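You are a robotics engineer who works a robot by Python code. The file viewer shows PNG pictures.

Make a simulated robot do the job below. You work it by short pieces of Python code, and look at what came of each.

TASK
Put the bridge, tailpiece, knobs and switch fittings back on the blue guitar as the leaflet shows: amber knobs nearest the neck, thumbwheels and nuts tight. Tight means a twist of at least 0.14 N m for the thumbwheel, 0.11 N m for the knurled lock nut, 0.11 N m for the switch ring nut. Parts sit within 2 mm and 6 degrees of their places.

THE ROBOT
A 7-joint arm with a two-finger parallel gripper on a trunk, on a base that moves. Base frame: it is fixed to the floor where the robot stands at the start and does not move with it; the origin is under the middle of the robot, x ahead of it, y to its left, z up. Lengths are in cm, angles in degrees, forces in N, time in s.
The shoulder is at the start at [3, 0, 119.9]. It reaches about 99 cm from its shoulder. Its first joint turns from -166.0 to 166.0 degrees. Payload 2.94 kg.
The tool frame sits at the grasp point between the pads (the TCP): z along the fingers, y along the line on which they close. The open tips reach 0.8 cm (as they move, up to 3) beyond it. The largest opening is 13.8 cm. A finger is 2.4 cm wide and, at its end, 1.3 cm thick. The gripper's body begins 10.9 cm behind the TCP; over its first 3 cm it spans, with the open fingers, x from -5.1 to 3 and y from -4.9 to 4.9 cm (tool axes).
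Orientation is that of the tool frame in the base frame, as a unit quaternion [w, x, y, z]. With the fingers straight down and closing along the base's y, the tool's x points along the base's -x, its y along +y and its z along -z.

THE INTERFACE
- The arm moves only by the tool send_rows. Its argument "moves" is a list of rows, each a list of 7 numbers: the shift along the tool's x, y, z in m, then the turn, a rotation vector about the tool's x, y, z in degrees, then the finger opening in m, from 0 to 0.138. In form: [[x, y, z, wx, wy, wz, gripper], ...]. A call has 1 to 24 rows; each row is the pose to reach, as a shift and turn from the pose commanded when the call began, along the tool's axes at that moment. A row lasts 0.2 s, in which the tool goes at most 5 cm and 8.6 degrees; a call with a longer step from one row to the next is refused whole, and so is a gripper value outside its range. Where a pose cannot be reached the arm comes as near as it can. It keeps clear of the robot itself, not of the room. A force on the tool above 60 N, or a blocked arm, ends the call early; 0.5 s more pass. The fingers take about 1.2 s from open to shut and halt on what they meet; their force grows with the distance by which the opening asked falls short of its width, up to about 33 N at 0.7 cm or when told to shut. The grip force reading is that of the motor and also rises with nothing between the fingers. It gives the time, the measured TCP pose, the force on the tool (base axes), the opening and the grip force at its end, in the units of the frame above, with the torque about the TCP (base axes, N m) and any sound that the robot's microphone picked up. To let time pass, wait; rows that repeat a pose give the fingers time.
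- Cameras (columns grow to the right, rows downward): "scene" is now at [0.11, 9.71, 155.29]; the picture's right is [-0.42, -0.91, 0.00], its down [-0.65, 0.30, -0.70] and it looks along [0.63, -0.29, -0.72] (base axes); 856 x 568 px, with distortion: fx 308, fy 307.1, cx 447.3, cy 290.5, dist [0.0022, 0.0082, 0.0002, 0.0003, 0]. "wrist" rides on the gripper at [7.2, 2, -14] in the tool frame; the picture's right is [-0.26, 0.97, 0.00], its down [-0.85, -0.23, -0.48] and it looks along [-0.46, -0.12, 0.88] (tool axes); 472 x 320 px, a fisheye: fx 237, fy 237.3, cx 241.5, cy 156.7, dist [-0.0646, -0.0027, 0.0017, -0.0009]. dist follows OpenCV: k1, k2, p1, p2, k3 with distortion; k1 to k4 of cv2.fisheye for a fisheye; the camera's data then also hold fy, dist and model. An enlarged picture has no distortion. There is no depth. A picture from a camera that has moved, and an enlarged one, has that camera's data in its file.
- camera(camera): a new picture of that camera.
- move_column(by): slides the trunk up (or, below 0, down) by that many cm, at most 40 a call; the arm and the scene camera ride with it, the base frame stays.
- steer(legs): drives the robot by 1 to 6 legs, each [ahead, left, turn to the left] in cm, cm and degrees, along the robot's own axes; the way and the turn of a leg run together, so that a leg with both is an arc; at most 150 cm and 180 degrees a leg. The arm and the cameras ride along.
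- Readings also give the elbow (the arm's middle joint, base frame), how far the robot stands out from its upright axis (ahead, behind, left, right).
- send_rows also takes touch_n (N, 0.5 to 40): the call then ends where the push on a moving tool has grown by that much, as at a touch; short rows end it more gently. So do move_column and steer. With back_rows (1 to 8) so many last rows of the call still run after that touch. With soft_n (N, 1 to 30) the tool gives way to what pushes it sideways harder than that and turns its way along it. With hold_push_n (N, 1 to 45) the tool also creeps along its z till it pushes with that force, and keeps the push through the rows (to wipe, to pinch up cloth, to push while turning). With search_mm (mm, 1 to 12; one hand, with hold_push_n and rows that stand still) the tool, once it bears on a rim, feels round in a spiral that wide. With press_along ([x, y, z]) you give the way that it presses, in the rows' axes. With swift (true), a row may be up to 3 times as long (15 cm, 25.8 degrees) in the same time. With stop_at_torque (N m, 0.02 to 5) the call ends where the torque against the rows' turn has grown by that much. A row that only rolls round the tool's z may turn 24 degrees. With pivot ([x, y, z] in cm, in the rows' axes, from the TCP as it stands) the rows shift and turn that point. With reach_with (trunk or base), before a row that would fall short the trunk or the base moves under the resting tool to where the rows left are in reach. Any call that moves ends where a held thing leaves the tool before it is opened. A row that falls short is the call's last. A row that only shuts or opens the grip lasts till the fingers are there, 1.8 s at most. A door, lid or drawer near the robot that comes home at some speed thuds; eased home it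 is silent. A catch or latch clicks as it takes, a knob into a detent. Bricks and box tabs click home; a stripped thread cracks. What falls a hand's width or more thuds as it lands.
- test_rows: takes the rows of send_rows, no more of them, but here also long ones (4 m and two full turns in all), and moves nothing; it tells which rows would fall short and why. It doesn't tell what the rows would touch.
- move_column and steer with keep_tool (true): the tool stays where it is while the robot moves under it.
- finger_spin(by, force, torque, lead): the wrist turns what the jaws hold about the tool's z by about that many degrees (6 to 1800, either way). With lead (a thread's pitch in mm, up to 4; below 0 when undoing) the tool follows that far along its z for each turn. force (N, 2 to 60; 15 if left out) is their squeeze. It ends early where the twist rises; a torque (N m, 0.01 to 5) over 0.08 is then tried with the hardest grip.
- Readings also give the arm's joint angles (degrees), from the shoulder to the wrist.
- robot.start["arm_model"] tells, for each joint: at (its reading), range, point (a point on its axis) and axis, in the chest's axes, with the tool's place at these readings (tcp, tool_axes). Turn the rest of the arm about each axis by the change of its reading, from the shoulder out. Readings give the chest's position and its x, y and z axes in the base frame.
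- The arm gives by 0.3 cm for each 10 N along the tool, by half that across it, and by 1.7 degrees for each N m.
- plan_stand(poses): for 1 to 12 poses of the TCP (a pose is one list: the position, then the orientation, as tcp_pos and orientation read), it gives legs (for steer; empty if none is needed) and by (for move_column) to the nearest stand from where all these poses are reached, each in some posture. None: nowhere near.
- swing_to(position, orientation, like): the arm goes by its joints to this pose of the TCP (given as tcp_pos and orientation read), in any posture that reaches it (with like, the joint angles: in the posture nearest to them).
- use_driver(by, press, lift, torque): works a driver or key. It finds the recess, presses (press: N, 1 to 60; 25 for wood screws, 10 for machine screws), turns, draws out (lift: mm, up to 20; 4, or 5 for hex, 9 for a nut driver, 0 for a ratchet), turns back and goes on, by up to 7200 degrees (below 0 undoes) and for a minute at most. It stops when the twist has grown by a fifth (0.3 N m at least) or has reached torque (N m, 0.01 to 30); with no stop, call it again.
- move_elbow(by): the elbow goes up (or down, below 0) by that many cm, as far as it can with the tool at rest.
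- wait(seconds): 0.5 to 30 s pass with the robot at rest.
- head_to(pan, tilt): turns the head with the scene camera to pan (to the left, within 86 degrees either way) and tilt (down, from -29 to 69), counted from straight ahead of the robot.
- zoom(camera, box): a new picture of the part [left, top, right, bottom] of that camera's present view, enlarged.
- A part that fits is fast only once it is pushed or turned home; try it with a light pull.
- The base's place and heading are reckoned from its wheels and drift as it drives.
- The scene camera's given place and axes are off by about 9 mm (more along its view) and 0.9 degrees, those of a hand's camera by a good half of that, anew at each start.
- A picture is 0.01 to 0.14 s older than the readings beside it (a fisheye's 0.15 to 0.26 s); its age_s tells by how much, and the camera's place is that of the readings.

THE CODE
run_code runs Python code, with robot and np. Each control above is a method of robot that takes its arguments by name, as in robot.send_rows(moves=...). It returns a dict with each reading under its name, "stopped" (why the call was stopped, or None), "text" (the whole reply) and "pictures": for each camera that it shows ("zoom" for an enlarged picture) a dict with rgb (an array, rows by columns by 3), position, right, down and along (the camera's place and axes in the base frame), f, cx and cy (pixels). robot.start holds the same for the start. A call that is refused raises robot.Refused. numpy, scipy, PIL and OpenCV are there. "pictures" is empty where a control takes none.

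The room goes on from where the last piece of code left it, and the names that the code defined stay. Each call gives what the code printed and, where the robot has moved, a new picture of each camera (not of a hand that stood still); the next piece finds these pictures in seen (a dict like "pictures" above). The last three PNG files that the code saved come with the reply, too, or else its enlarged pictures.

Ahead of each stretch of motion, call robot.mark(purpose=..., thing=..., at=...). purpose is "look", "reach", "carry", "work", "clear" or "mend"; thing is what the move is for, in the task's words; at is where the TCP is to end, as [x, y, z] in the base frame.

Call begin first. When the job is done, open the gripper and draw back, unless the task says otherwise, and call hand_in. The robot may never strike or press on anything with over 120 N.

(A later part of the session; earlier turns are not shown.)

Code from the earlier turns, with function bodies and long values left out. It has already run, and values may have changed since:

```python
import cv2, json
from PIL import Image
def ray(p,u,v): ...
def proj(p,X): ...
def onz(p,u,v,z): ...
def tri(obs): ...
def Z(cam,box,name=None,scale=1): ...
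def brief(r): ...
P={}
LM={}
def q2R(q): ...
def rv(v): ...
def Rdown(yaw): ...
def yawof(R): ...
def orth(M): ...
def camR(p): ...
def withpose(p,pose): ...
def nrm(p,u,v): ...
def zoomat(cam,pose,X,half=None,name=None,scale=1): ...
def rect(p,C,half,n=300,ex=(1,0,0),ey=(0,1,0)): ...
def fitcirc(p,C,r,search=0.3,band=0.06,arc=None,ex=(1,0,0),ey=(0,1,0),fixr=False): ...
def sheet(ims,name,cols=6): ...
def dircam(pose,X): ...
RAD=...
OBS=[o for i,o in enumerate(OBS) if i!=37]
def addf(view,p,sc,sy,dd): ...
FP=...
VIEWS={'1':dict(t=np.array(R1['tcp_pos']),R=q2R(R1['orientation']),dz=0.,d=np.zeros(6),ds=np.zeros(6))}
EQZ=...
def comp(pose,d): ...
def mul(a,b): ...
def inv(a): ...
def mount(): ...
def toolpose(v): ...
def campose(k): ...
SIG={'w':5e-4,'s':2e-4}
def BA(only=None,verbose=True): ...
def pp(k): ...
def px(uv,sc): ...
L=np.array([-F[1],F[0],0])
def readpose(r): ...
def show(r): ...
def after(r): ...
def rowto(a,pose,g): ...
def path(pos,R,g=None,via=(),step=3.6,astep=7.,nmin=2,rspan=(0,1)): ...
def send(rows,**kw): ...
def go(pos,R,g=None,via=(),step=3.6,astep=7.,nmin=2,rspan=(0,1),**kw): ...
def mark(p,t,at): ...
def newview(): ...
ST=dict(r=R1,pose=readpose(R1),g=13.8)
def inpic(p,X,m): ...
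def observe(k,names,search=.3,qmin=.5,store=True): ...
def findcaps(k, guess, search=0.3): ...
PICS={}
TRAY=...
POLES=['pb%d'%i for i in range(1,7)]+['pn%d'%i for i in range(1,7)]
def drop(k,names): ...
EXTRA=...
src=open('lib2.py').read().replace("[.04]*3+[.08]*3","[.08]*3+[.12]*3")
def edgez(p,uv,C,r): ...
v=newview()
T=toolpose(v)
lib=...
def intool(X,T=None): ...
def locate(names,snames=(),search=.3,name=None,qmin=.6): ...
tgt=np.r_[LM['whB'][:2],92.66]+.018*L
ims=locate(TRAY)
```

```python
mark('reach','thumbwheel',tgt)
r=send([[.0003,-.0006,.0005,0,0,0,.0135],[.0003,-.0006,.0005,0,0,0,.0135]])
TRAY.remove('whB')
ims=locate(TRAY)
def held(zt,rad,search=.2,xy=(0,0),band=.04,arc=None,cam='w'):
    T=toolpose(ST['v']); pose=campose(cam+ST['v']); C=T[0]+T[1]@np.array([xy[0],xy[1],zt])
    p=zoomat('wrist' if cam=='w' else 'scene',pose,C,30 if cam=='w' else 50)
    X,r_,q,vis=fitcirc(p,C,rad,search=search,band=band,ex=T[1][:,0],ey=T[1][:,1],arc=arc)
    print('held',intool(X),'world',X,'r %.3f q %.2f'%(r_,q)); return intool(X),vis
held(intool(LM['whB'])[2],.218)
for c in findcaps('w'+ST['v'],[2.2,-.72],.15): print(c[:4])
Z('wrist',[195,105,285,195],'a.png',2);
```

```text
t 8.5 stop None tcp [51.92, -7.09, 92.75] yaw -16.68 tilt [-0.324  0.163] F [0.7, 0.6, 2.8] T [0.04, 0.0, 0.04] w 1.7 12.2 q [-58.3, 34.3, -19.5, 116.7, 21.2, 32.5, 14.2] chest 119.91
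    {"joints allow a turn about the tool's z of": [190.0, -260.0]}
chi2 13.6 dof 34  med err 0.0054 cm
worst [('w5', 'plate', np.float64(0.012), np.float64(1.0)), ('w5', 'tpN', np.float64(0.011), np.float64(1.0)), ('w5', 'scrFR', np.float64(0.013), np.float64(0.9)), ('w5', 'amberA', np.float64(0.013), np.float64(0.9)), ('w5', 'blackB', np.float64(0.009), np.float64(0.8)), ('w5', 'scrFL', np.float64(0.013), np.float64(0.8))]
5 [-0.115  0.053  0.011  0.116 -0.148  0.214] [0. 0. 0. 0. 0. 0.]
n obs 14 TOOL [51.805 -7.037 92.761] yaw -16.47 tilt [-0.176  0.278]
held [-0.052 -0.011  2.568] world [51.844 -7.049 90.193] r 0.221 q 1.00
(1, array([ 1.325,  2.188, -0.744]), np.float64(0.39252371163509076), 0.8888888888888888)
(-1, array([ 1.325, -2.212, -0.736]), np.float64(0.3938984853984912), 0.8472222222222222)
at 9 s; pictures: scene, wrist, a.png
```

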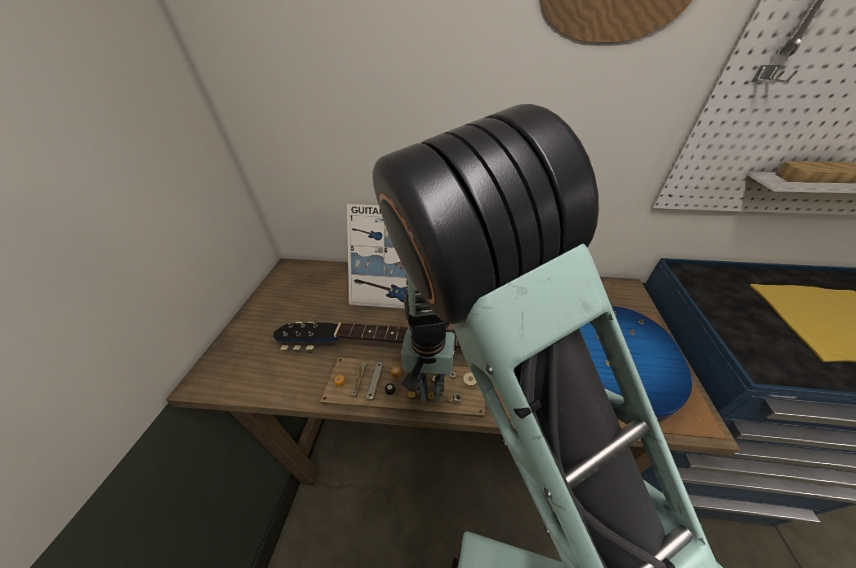

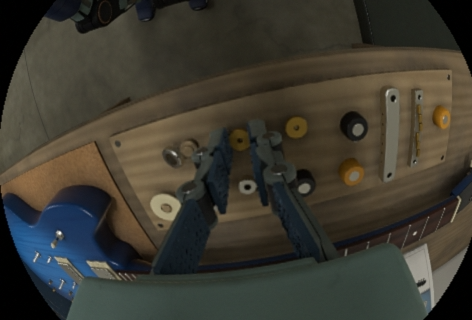

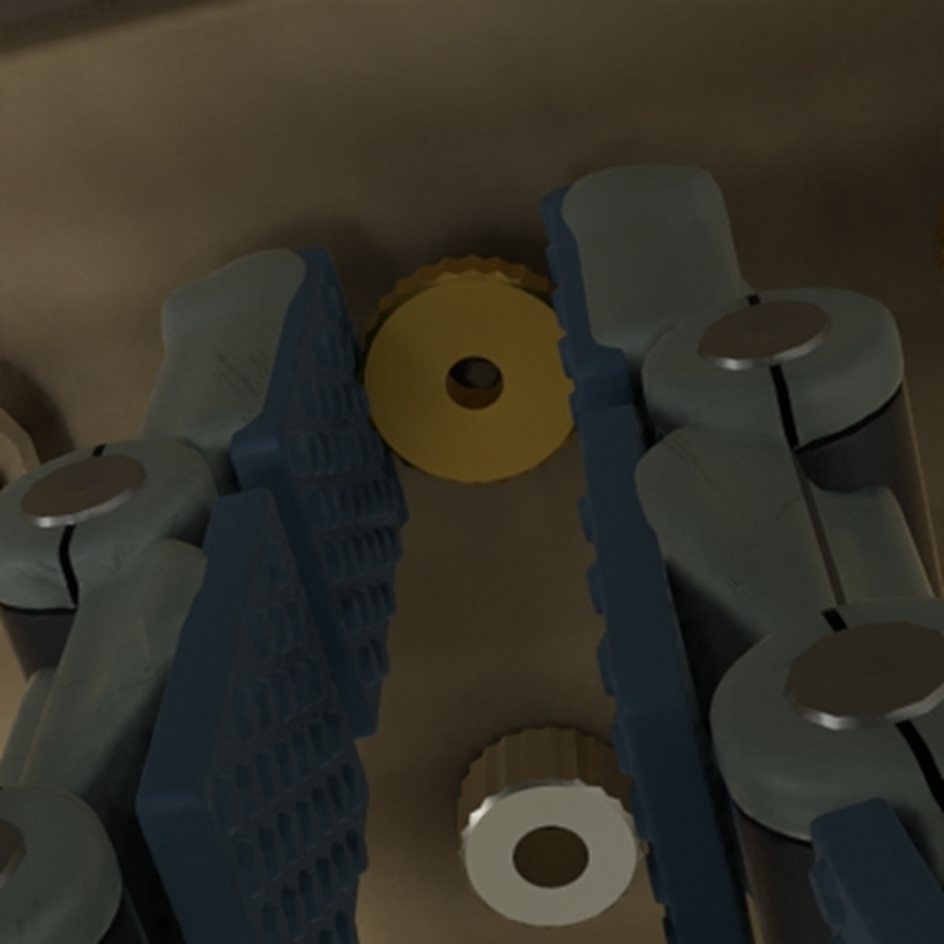

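```python
tgt=np.r_[LM['postF'][:2],100.]
mark('carry','thumbwheel',tgt)
p0=ST['pose'][0]
def carry(tgt,R,lift=1.2,top=103.,g=None,**kw):
    a=ST['pose']; g=ST['g'] if g is None else g
    if np.isscalar(R): R=Rdown(R)
    b=(a[0]+[0,0,lift],a[1]); rows=[rowto(a,(a[0]+[0,0,lift*k],a[1]),ST['g']) for k in (.35,1)]
    ST['pose']=b; rs=path(tgt,R,g,via=[np.r_[a[0][:2],top],np.r_[tgt[:2],top]],step=kw.pop('step',4.2),astep=kw.pop('astep',7.),rspan=(.08,.95)); ST['pose']=a
    for x in rs:
        rows.append(rowto(a,mul(b,(np.array(x[:3])*100,rv(x[3:6]))),x[6]*100))
    return send(rows,**kw)
ST['g']=1.0
r=carry(tgt,-62)
ims=locate(TRAY+POLES,TRAY+POLES,name='a.png')
v=ST['v']
P['w6_p']=zoomat('wrist',campose('w'+v),LM['postF'],45,'b.png',2)
P['s6_p']=zoomat('scene',campose('s'+v),LM['postF'],36,'c.png',1.5)
```

```text
t 12.7 stop None tcp [58.93, -47.72, 99.95] yaw -62.01 tilt [ 0.216 -0.531] F [0.1, 0.0, 0.7] T [-0.01, -0.05, -0.02] w 1.7 32.9 q [-18.9, 45.4, -35.5, 86.2, 29.0, 57.4, 11.6] chest 119.88
    {"joints allow a turn about the tool's z of": [180.0, -240.0]}
chi2 24.7 dof 68  med err 0.0054 cm
worst [('s6', 'pn3', np.float64(0.072), np.float64(4.4)), ('s6', 'pb1', np.float64(0.031), np.float64(1.9)), ('s6', 'amberB', np.float64(0.019), np.float64(1.2)), ('s6', 'pn4', np.float64(0.019), np.float64(1.2)), ('s6', 'brF', np.float64(0.016), np.float64(1.0)), ('s6', 'scrFL', np.float64(0.015), np.float64(0.9))]
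6 [-0.088  0.125 -0.038  0.022  0.022  0.068] [-0.003 -0.006 -0.017  0.002  0.001  0.004]
n obs 6 TOOL [ 58.842 -47.595  99.912] yaw -61.94 tilt [ 0.194 -0.508]
at 13 s; pictures: scene, wrist, a.png, b.png, c.png
```

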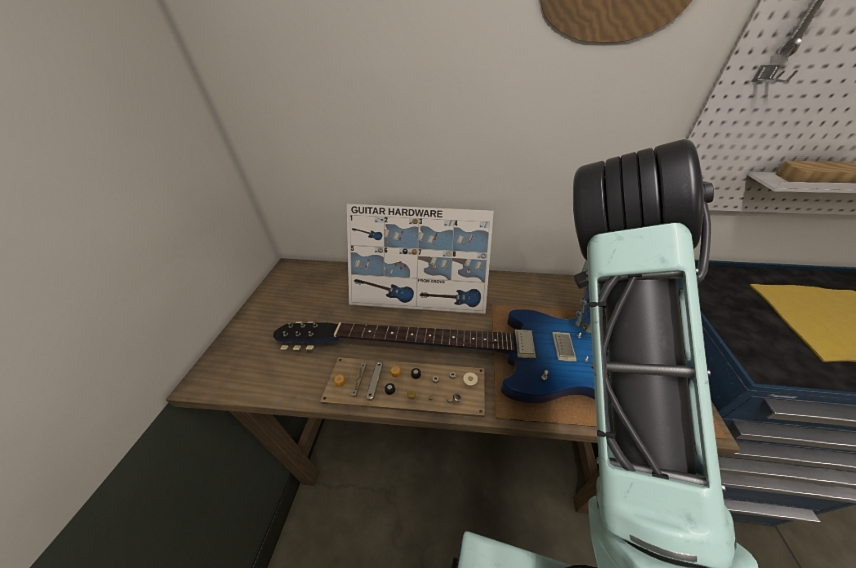

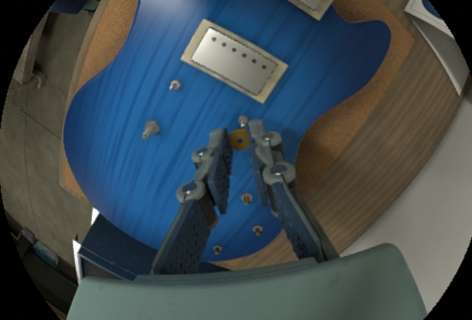

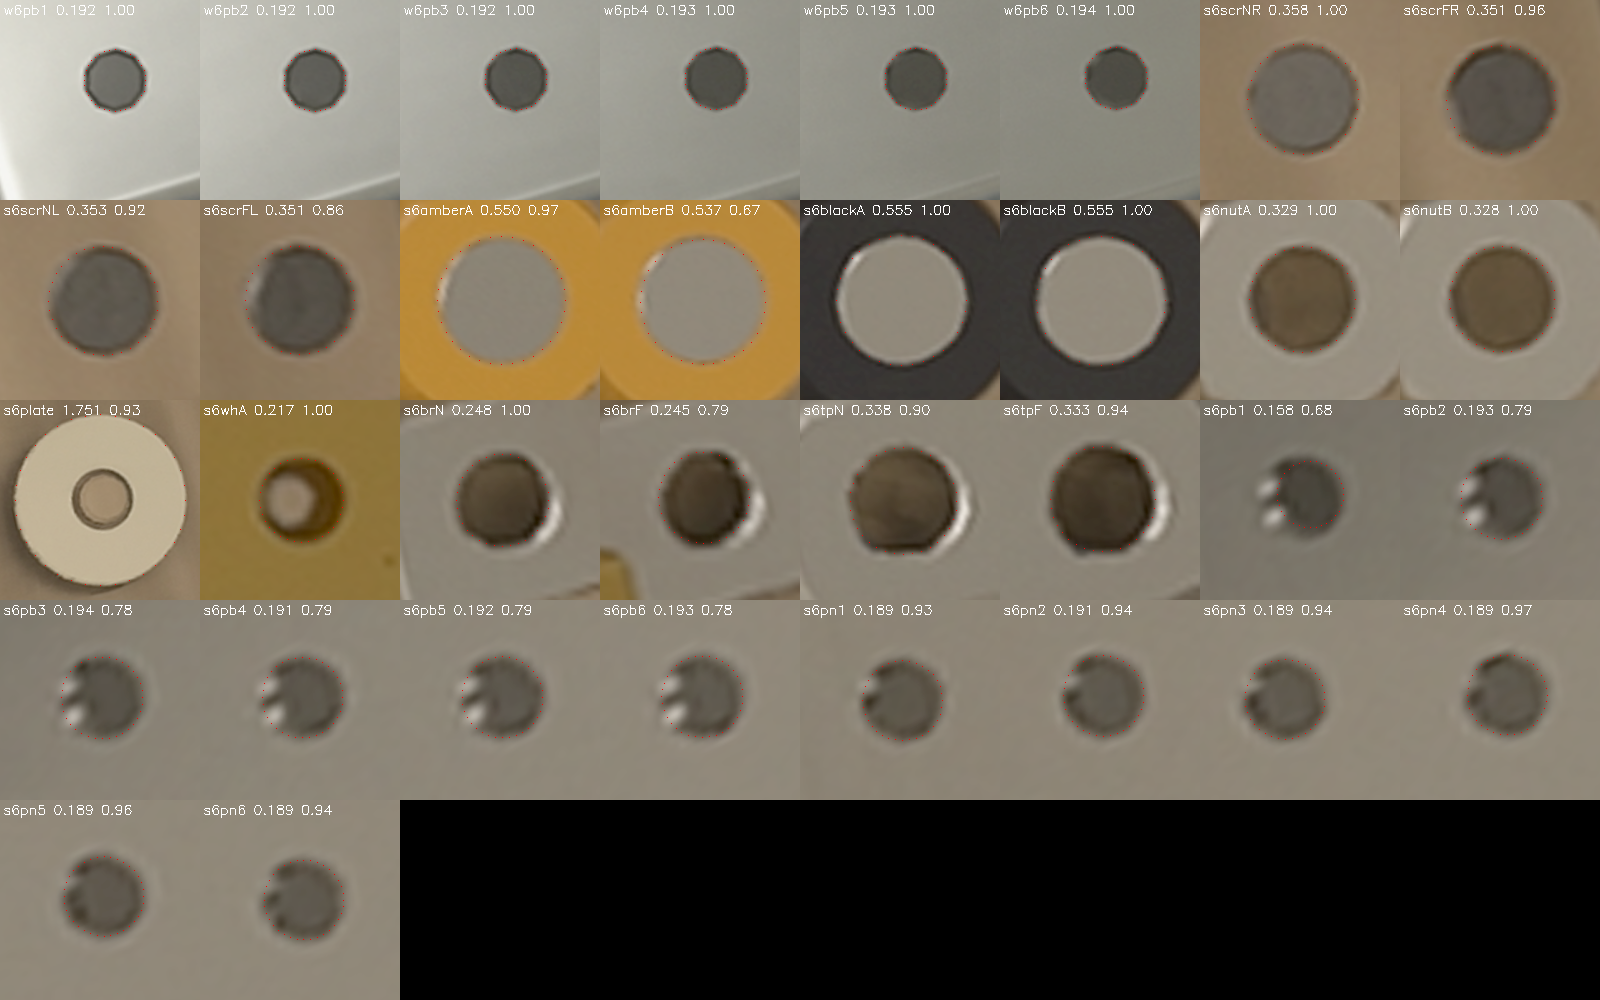

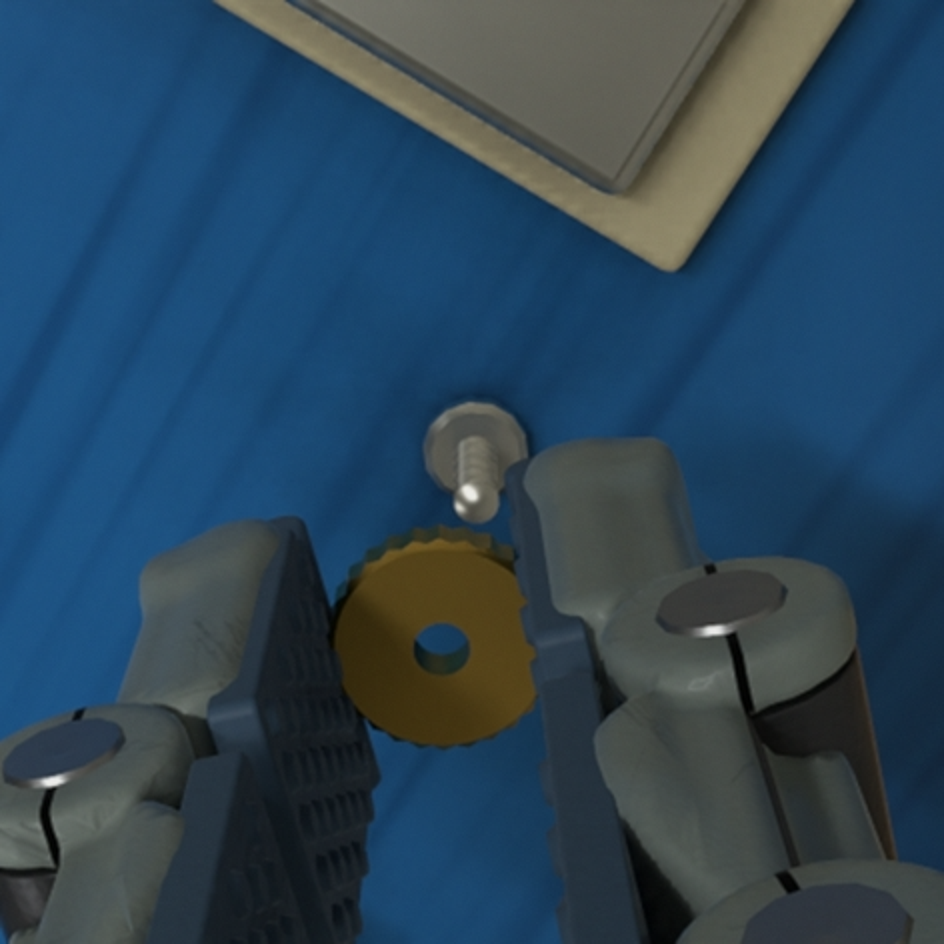

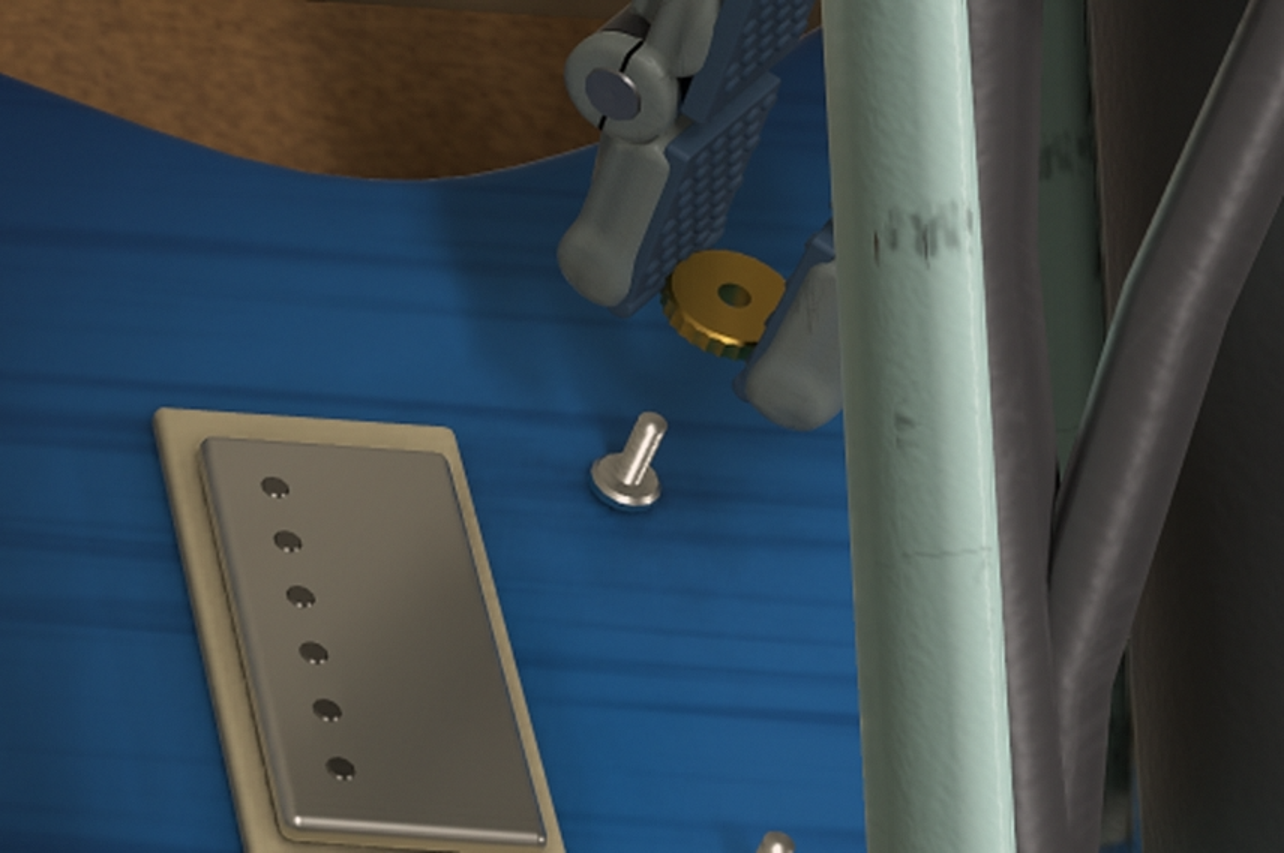

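```python
for n in POLES: RAD[n]=.19
drop('s6',['pb1'])
BA()
def patches(k,names,half=1.2,n=400,pics=None,name='a.png',cols=4,dz=0):
    ims=[]; pose=campose(k); cam='wrist' if k[0]=='w' else 'scene'
    for nm in names:
        C=LM[nm]+[0,0,dz]
        if pics: p=next((q for q in (withpose(q,pose) for q in pics) if inpic(q,C,.4)),None)
        else: p=zoomat(cam,pose,C,30 if cam=='wrist' else 50)
        if p is None: continue
        im=rect(p,C,half,n); im=(255*(im/255.)**.7).astype('u1'); PAT[k,nm]=(C.copy(),half,n,pose)
        cv2.drawMarker(im,(n//2,n//2),(255,0,0),cv2.MARKER_CROSS,9,1); ims.append((k+nm,im))
        if not pics: PICS.setdefault(k,[]).append(p)
    sheet(ims,name,cols); return ims
PAT={}
G=['postF','postN','studF','studN','k1','k2','k3','k4']
patches('w6',G,1.6,400,dz=0)
patches('s1',G+['sw'],1.6,400,pics=[P['s1_post'],P['s1_g']],name='b.png');
Z('scene',[414,242,496,315],'c.png',1.5);
```

```text
chi2 61.7 dof 379  med err 0.0050 cm
worst [('s1', 'scrFL', np.float64(0.034), np.float64(2.0)), ('s1', 'tip', np.float64(0.114), np.float64(1.5)), ('w2', 'tpN', np.float64(0.016), np.float64(1.3)), ('w1', 'capM', np.float64(0.018), np.float64(1.3)), ('s2', 'mb2', np.float64(0.097), np.float64(1.1)), ('w4', 'tpN', np.float64(0.011), np.float64(1.0))]
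mount [ 0.217 -0.014 -0.313  0.112 -0.072 -1.048] [0.046 0.02  0.11  0.056 0.089 0.061]
scene [ 0.558  0.919  0.285 -0.357  0.826 -0.619] [0.138 0.106 0.164 0.069 0.098 0.082]
1 [-0.018 -0.077  0.003  0.    -0.048  0.165] [ 0.008  0.002 -0.008 -0.002  0.    -0.012]
2 [ 0.063 -0.001  0.004 -0.09   0.148 -0.206] [-0.004  0.003  0.015  0.001  0.001  0.007]
3 [ 0.036  0.038  0.033  0.042 -0.008 -0.041] [-0.001  0.     0.003 -0.001 -0.004  0.003]
4 [ 0.024 -0.012 -0.031 -0.004 -0.034 -0.013] [0. 0. 0. 0. 0. 0.]
5 [-0.074  0.019 -0.007  0.069 -0.08   0.167] [0. 0. 0. 0. 0. 0.]
6 [-0.036  0.026 -0.004  0.006  0.009  0.012] [-0.002 -0.004 -0.008  0.001  0.003  0.001]
at 13 s; pictures: a.png, b.png, c.png
```

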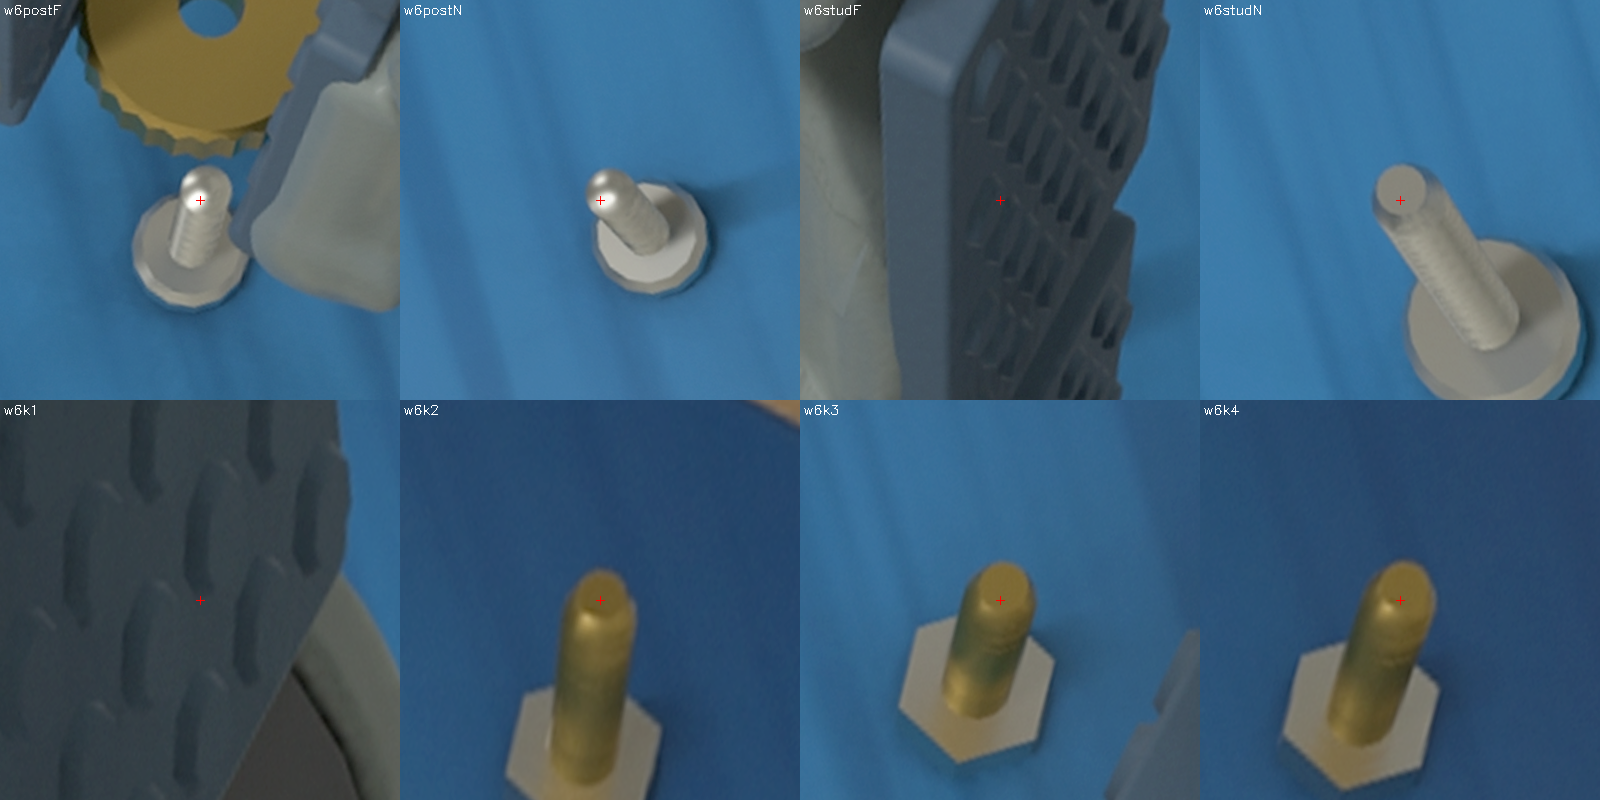

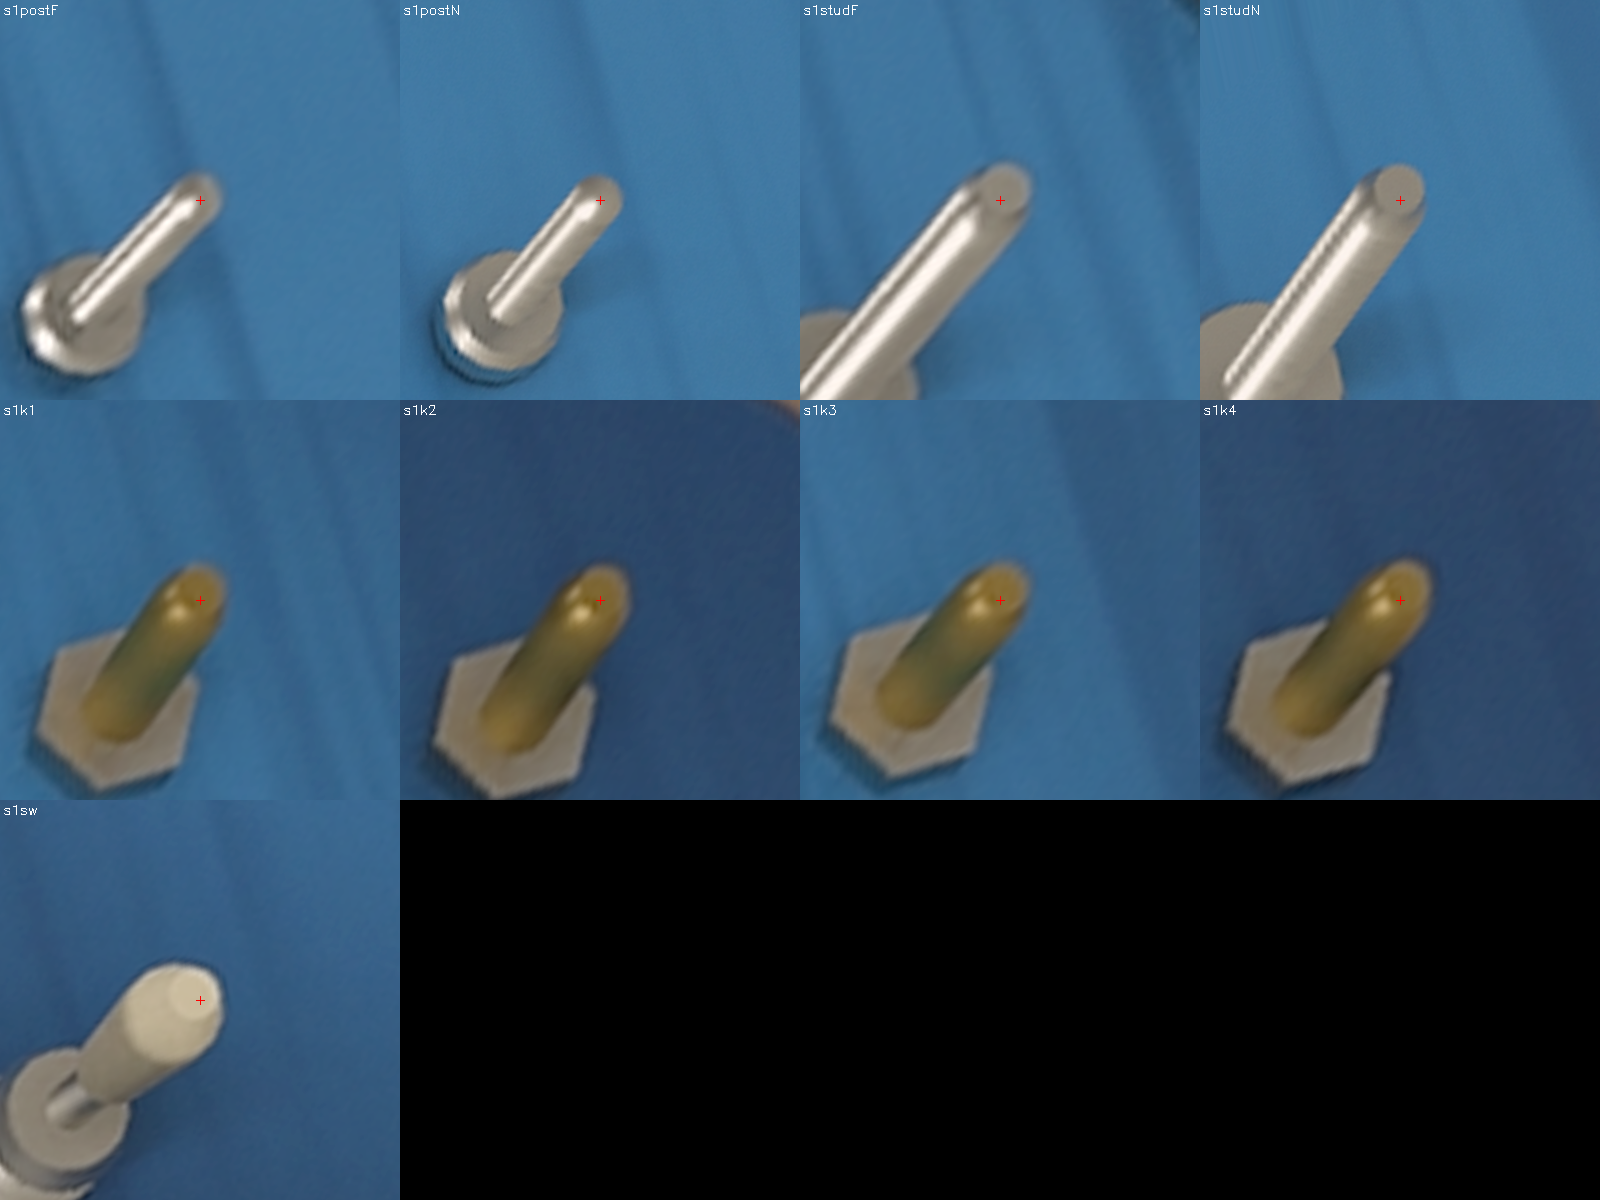

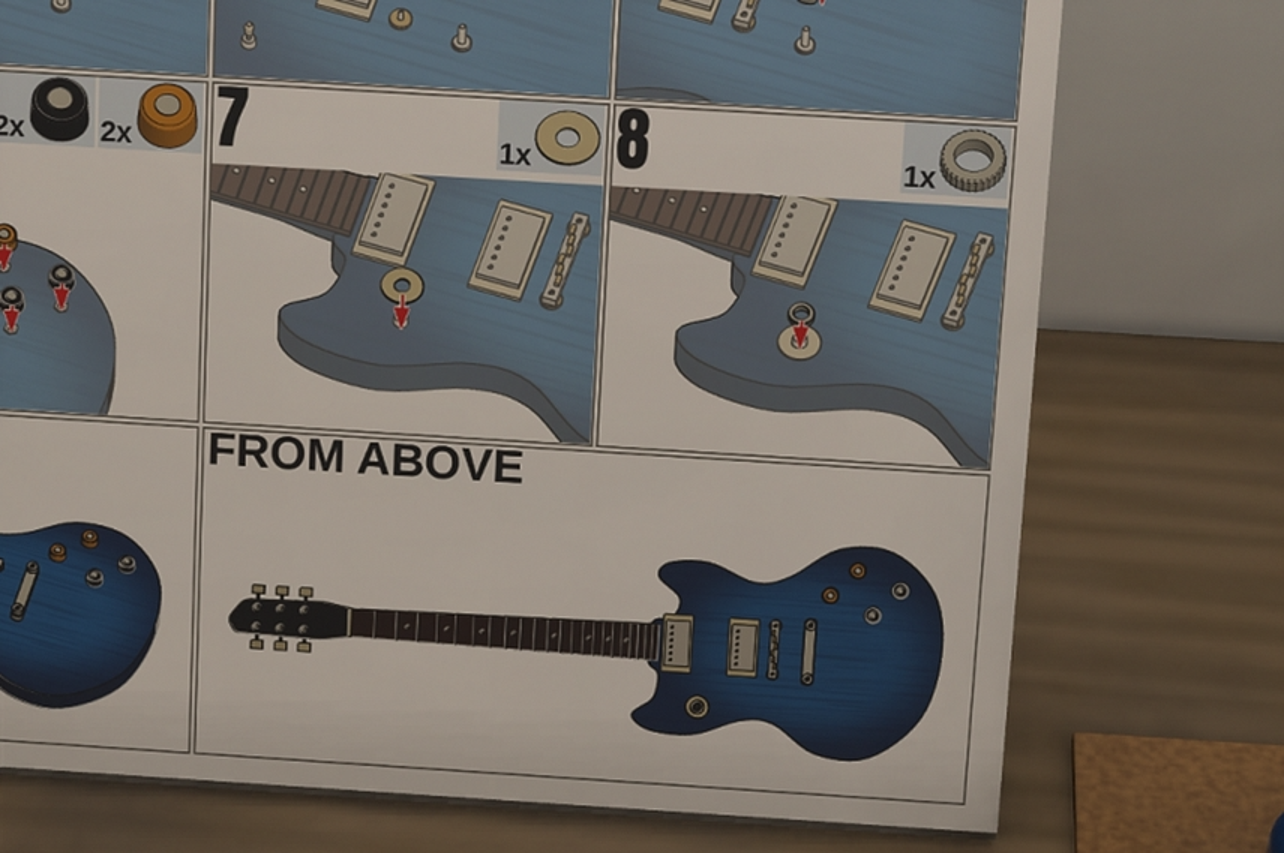

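```python
def pclick(k,pn,n,uv,w=.7):
    C,half,N,pose=PAT[k,pn]; X=C+np.r_[(np.array(uv)-(N-1)/2)*2*half/(N-1),0]
    drop(k,[n]); OBS.append((k,n,dircam(pose,X),w))
for n,uv in dict(postF=(207,186),postN=(207,190),studN=(201,189),k2=(201,193),k3=(203,186),k4=(204,185)).items(): pclick('w6',n,n,uv)
for n,uv in dict(postF=(205,189),postN=(203,191),studF=(204,188),studN=(199,189),k1=(200,188),k2=(203,190),k3=(203,187),k4=(205,185),sw=(194,196)).items(): pclick('s1',n,n,uv)
drop('w1',['postF','studF','k3','k4'])
TIE=dict(flF='postF',flN='postN',sfF='studF',sfN='studN')
for n,t in TIE.items(): LM[n]=np.r_[LM[t][:2]+[.03,-.08],93.0 if n[0]=='f' else 93.1]; RAD[n]=.47 if n[0]=='f' else .7
def obspics(k,names,pics,search=.15,band=.06,qmin=.45):
    ims=[]; pose=campose(k)
    for n in names:
        p=next((q for q in (withpose(q,pose) for q in pics) if inpic(q,LM[n],RAD[n])),None)
        if p is None: continue
        X,rad,q,vis=fitcirc(p,LM[n],RAD[n],search=search,band=band); ims.append((k+n+' %.3f %.2f'%(rad,q),vis))
        drop(k,[n])
        if q>=qmin: OBS.append((k,n,dircam(pose,X),1.))
    return ims
ims=obspics('w6',['flF','flN','sfN'],PICS['w6'])+obspics('s1',list(TIE),[P['s1_post'],P['s1_g']])+obspics('s6',['flF'],[P['s6_p']])+obspics('w1',['flF'],[P['w1_g']])
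EXTRA.append(lambda:np.concatenate([(LM[a][:2]-LM[b][:2])/.01 for a,b in TIE.items()]))
EQZ+=[(['flF','flN'],.01),(['sfF','sfN'],.01)]
BA()
for n in G+list(TIE)+['pb1','pb6','sw']: print(n,LM[n])
print(np.linalg.norm(LM['postF']-LM['postN']),np.linalg.norm(LM['studF']-LM['studN']))
for cam in 'ws':
    for zt in (2.5,2.6):
        h,vis=held(zt,.218,cam=cam); ims.append(('held',vis))
sheet(ims,'a.png',7)
print('post in tool',intool(LM['postF']))
```

```text
chi2 65.5 dof 398  med err 0.0048 cm
worst [('s1', 'scrFL', np.float64(0.034), np.float64(2.0)), ('s1', 'tip', np.float64(0.115), np.float64(1.5)), ('w2', 'tpN', np.float64(0.016), np.float64(1.3)), ('w1', 'capM', np.float64(0.019), np.float64(1.3)), ('s2', 'mb2', np.float64(0.098), np.float64(1.1)), ('w6', 'flN', np.float64(0.012), np.float64(1.1))]
mount [ 0.211 -0.017 -0.303  0.11  -0.073 -1.06 ] [0.043 0.018 0.108 0.053 0.082 0.055]
scene [ 0.576  0.905  0.246 -0.356  0.818 -0.606] [0.126 0.095 0.149 0.064 0.091 0.067]
1 [-0.012 -0.071 -0.008  0.    -0.054  0.167] [ 0.008  0.002 -0.008 -0.002  0.    -0.012]
2 [ 0.07  -0.002  0.004 -0.091  0.145 -0.205] [-0.004  0.003  0.015  0.001  0.001  0.007]
3 [ 0.043  0.037  0.035  0.041 -0.01  -0.04 ] [-0.001  0.     0.003 -0.001 -0.004  0.003]
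4 [ 0.031 -0.013 -0.029 -0.005 -0.035 -0.013] [0. 0. 0. 0. 0. 0.]
5 [-0.068  0.018 -0.004  0.068 -0.082  0.167] [0. 0. 0. 0. 0. 0.]
6 [-0.015  0.051 -0.     0.005  0.043  0.052] [-0.003 -0.004 -0.008  0.001  0.003  0.002]
postF [ 59.242 -47.695  94.307]
postN [ 52.156 -45.565  94.314]
studF [ 58.115 -52.765  95.217]
studN [ 50.283 -50.422  95.217]
k1 [ 57.549 -61.984  93.946]
k2 [ 60.29  -66.753  93.946]
k3 [ 61.868 -56.59   93.946]
k4 [ 64.605 -61.371  93.946]
flF [ 59.243 -47.698  92.887]
flN [ 52.162 -45.565  92.886]
sfF [ 58.114 -52.766  92.948]
sfN [ 50.284 -50.422  93.1  ]
pb1 [ 54.876 -40.642  93.587]
pb6 [ 59.662 -42.072  93.586]
sw [ 49.728 -33.436  95.391]
7.39953814603005 8.174885975629257
held [-0.029 -0.001  2.5  ] world [ 58.935 -47.718  97.45 ] r 0.222 q 1.00
held [-0.073 -0.012  2.6  ] world [ 58.946 -47.763  97.35 ] r 0.223 q 1.00
held [ 0.04  -0.041  2.5  ] world [ 58.868 -47.676  97.449] r 0.218 q 0.99
held [-0.059 -0.012  2.6  ] world [ 58.94  -47.751  97.35 ] r 0.218 q 1.00
post in tool [-0.124  0.286  5.644]
at 13 s; pictures: a.png
```

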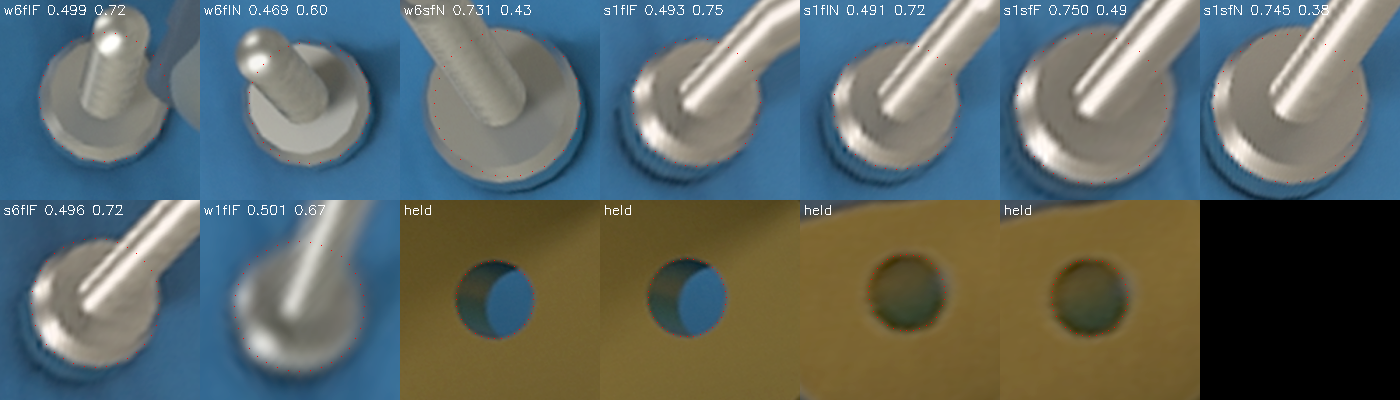

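```python
RAD.update(flF=.495,flN=.495,sfF=.745,sfN=.745,studN=.2,studF=.2); LM['sfN'][2]=92.95
GUI=POLES+['flF','flN','sfF','sfN']
H=np.array([-.078,-.012,3.02])
def tcpfor(X,R,h): return np.array(X)-R@np.array(h)
R=Rdown(-62); ST['pose']=toolpose(ST['v'])
tgt=tcpfor(LM['postF']+[0,0,.2],R,H)
mark('carry','thumbwheel',tgt)
r=go(tgt,R,step=1.0)
ims=locate(GUI,name='a.png',qmin=.5)
T=ST['pose']; print('hole-post',T[0]+T[1]@H-LM['postF'])
v=ST['v']
zoomat('wrist',campose('w'+v),LM['postF'],30,'b.png',2)
zoomat('scene',campose('s'+v),LM['postF'],24,'c.png',1.2);
```

```text
t 13.9 stop None tcp [59.17, -47.45, 97.6] yaw -62.01 tilt [-0.039  0.157] F [1.0, -0.5, 0.6] T [-0.01, 0.0, -0.02] w 1.7 33.2 q [-18.0, 47.8, -34.0, 85.8, 30.0, 55.9, 11.3] chest 119.88
    {"joints allow a turn about the tool's z of": [180.0, -240.0]}
chi2 28.3 dof 22  med err 0.0083 cm
worst [('w7', 'sfN', np.float64(0.095), np.float64(8.3)), ('w7', 'pb6', np.float64(0.016), np.float64(1.8)), ('w7', 'pb5', np.float64(0.012), np.float64(1.3)), ('w7', 'pb1', np.float64(0.009), np.float64(0.9)), ('w7', 'flN', np.float64(0.008), np.float64(0.8)), ('w7', 'pb2', np.float64(0.007), np.float64(0.7))]
7 [ 0.055  0.036 -0.026 -0.116  0.086  0.012] [0. 0. 0. 0. 0. 0.]
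n obs 8 TOOL [ 59.225 -47.414  97.574] yaw -61.99 tilt [-0.125  0.041]
hole-post [0.003 0.209 0.247]
at 14 s; pictures: scene, wrist, a.png, b.png, c.png
```

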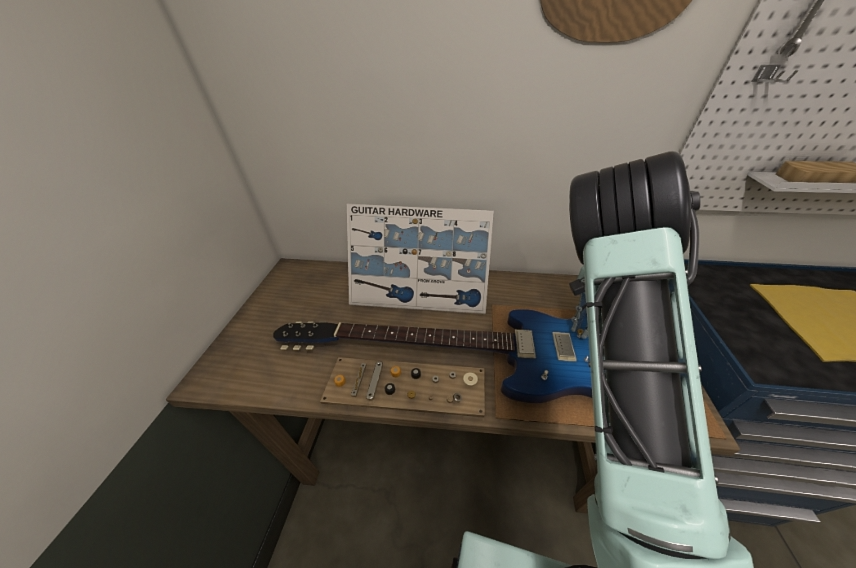

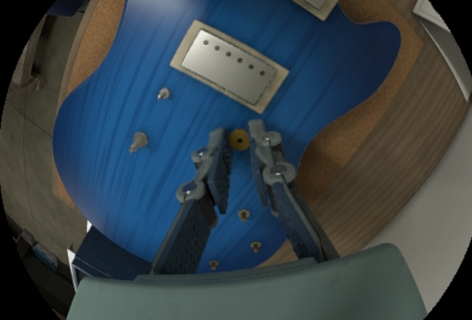

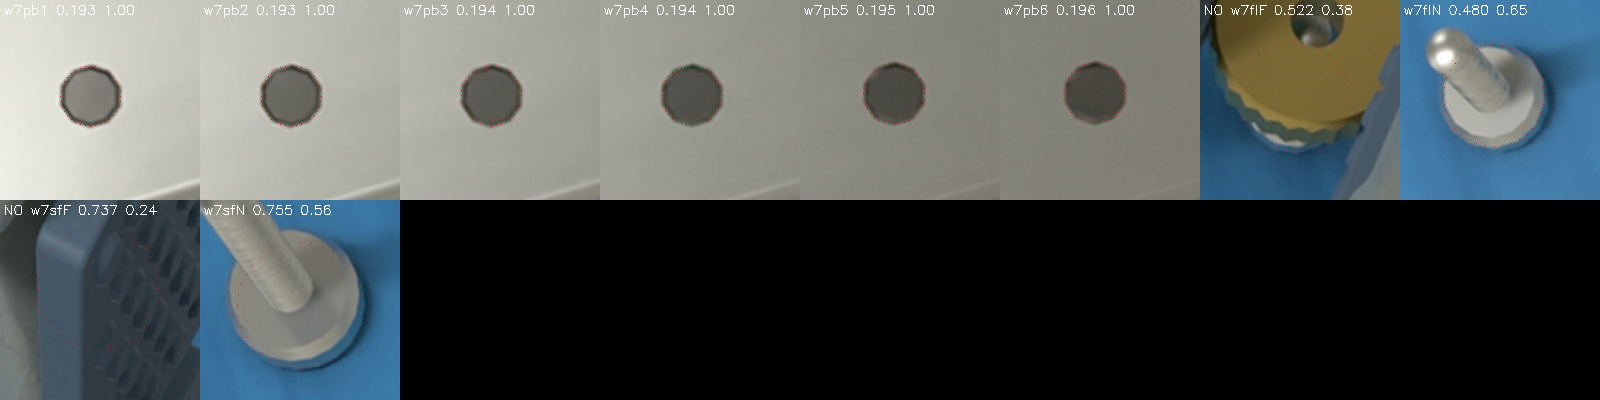

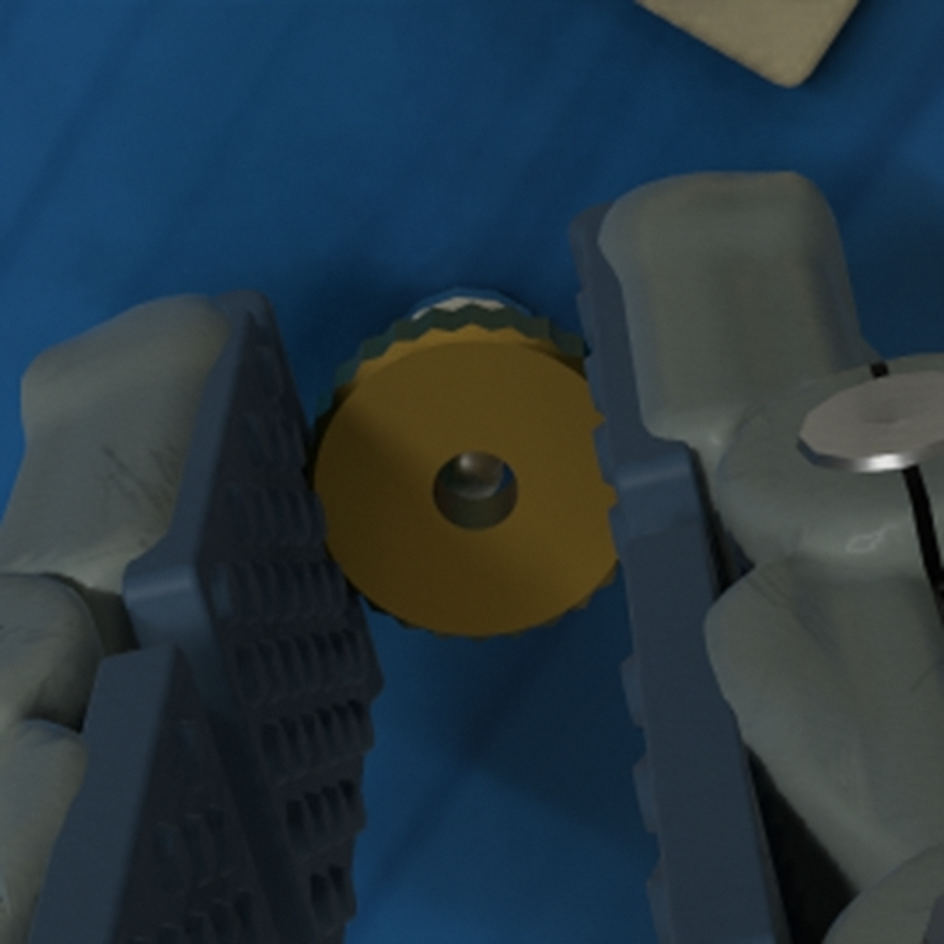

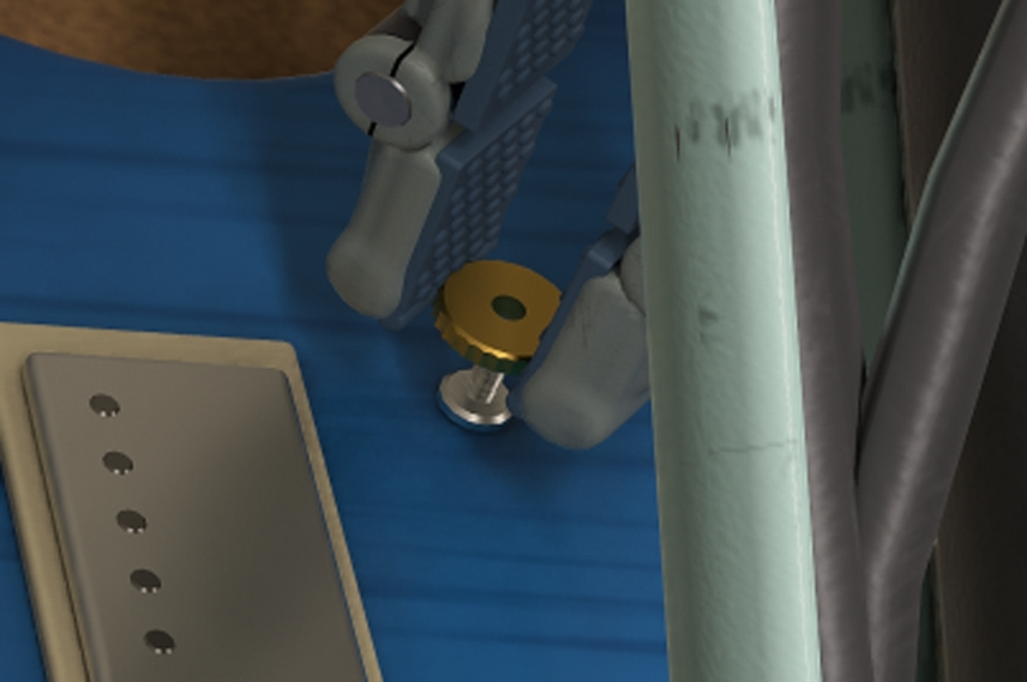

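```python
lib=r'''
FAR={'studN','studF','k1','k2','k3','k4','sw'}
def observe(k,names,search=.3,qmin=.5,store=True):
    cam='wrist' if k[0]=='w' else 'scene'; pose=campose(k); ims=[]
    pics=PICS.setdefault(k,[]); drop(k,names)
    for n in names:
        p=next((q for q in (withpose(q,pose) for q in pics) if inpic(q,LM[n],RAD[n]+.3)),None)
        if p is None:
            p=zoomat(cam,pose,LM[n],36 if cam=='wrist' else 60)
            if not inpic(p,LM[n],RAD[n]): continue
            pics.append(p)
        arc=None
        if n in FAR:
            d=LM[n]-pose[0]; a=np.degrees(np.arctan2(d[1],d[0])); arc=[(a-60,a+60)]
            if np.hypot(*d[:2])/-d[2]<.55: continue
        X,rad,q,vis=fitcirc(p,LM[n],RAD[n],search=search,band=.04,arc=arc,fixr=n in FAR)
        ok=q>=(.8 if n in FAR else qmin) and abs(rad-RAD[n])<.025
        ims.append((('' if ok else 'NO ')+k+n+' %.3f %.2f'%(rad,q),vis))
        if ok and store: OBS.append((k,n,dircam(pose,X),.5 if n in FAR or n in TIE else 1.))
    return ims
def prune(v,lim=3.):
    for _ in range(8):
        BA(only=v,verbose=False)
        O=[(np.linalg.norm(dircam(campose(o[0]),LM[o[1]])-o[2])*o[3]/SIG[o[0][0]],o[0],o[1]) for o in OBS if o[0][1:]==v]
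        if not O or max(O)[0]<lim: break
        w=max(O); print('drop',w); drop(w[1],[w[2]])
    return np.sqrt(np.mean([o[0]**2 for o in O])) if O else -1
def locate(names,snames=(),search=.3,name=None,qmin=.6,new=True):
    v=newview() if new else ST['v']
    first=[n for n in names if n not in FAR and n not in TIE]; second=[n for n in names if n not in first]
    drop('w'+v,names); ims=observe('w'+v,first,search,qmin)
    if snames: ims+=observe('s'+v,snames,.15,qmin)
    e=prune(v)
    if second: ims+=observe('w'+v,second,.05 if sum(o[0]=='w'+v for o in OBS)>2 else .2,.45); e=prune(v)
    T=toolpose(v); ST['pose']=T
    print('view',v,'n',sum(o[0]=='w'+v for o in OBS),'rms %.2f'%e,'TOOL',T[0],'yaw %.2f'%yawof(T[1]),'tilt',np.degrees(T[1][:2,2]),'d',VIEWS[v]['d'])
    if name: sheet(ims,name,8)
    return ims
def both(X,hw=30,hs=24):
    v=ST['v']; a=zoomat('wrist',campose('w'+v),X,hw); b=zoomat('scene',campose('s'+v),X,hs)
    ims=[cv2.resize(p['rgb'],(int(p['rgb'].shape[1]*640/p['rgb'].shape[0]),640),interpolation=cv2.INTER_CUBIC) for p in (a,b) if p is not None]
    Image.fromarray((255*(np.hstack(ims)/255.)**.8).astype('u1')).save('b.png'); return a,b
'''
open('lib6.py','w').write(lib); exec(lib)
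RAD.update(k1=.2,k2=.2,k3=.2,k4=.2,sw=.19)
GUI=POLES+['flF','flN','sfF','sfN','studN','studF','k1','k2','k3','k4']
locate(GUI,new=False)
T=ST['pose']; print('hole-post',T[0]+T[1]@H-LM['postF'])
tgt=tcpfor(LM['postF']+[0,0,.08],T[1],H)
r=go(tgt,T[1],step=1.0)
ims=locate(GUI,name='a.png')
T=ST['pose']; print('hole-post',T[0]+T[1]@H-LM['postF'])
both(LM['postF']);
```

```text
view 7 n 12 rms 0.61 TOOL [ 59.224 -47.42   97.535] yaw -61.98 tilt [-0.086  0.096] d [ 0.054  0.03  -0.065 -0.061  0.046  0.03 ]
hole-post [0.003 0.206 0.208]
t 14.6 stop None tcp [59.34, -47.68, 97.34] yaw -62.01 tilt [-0.039  0.157] F [-0.5, 0.3, 0.2] T [0.0, 0.0, -0.05] w 1.7 32.7 q [-17.7, 48.2, -33.9, 85.4, 30.1, 56.0, 11.2] chest 119.88
    {"joints allow a turn about the tool's z of": [180.0, -240.0]}
view 8 n 10 rms 0.83 TOOL [ 59.216 -47.586  97.381] yaw -61.96 tilt [-0.093  0.076] d [-0.124  0.094  0.041 -0.081  0.053  0.051]
hole-post [-0.005  0.039  0.054]
at 15 s; pictures: scene, wrist, a.png, b.png
```

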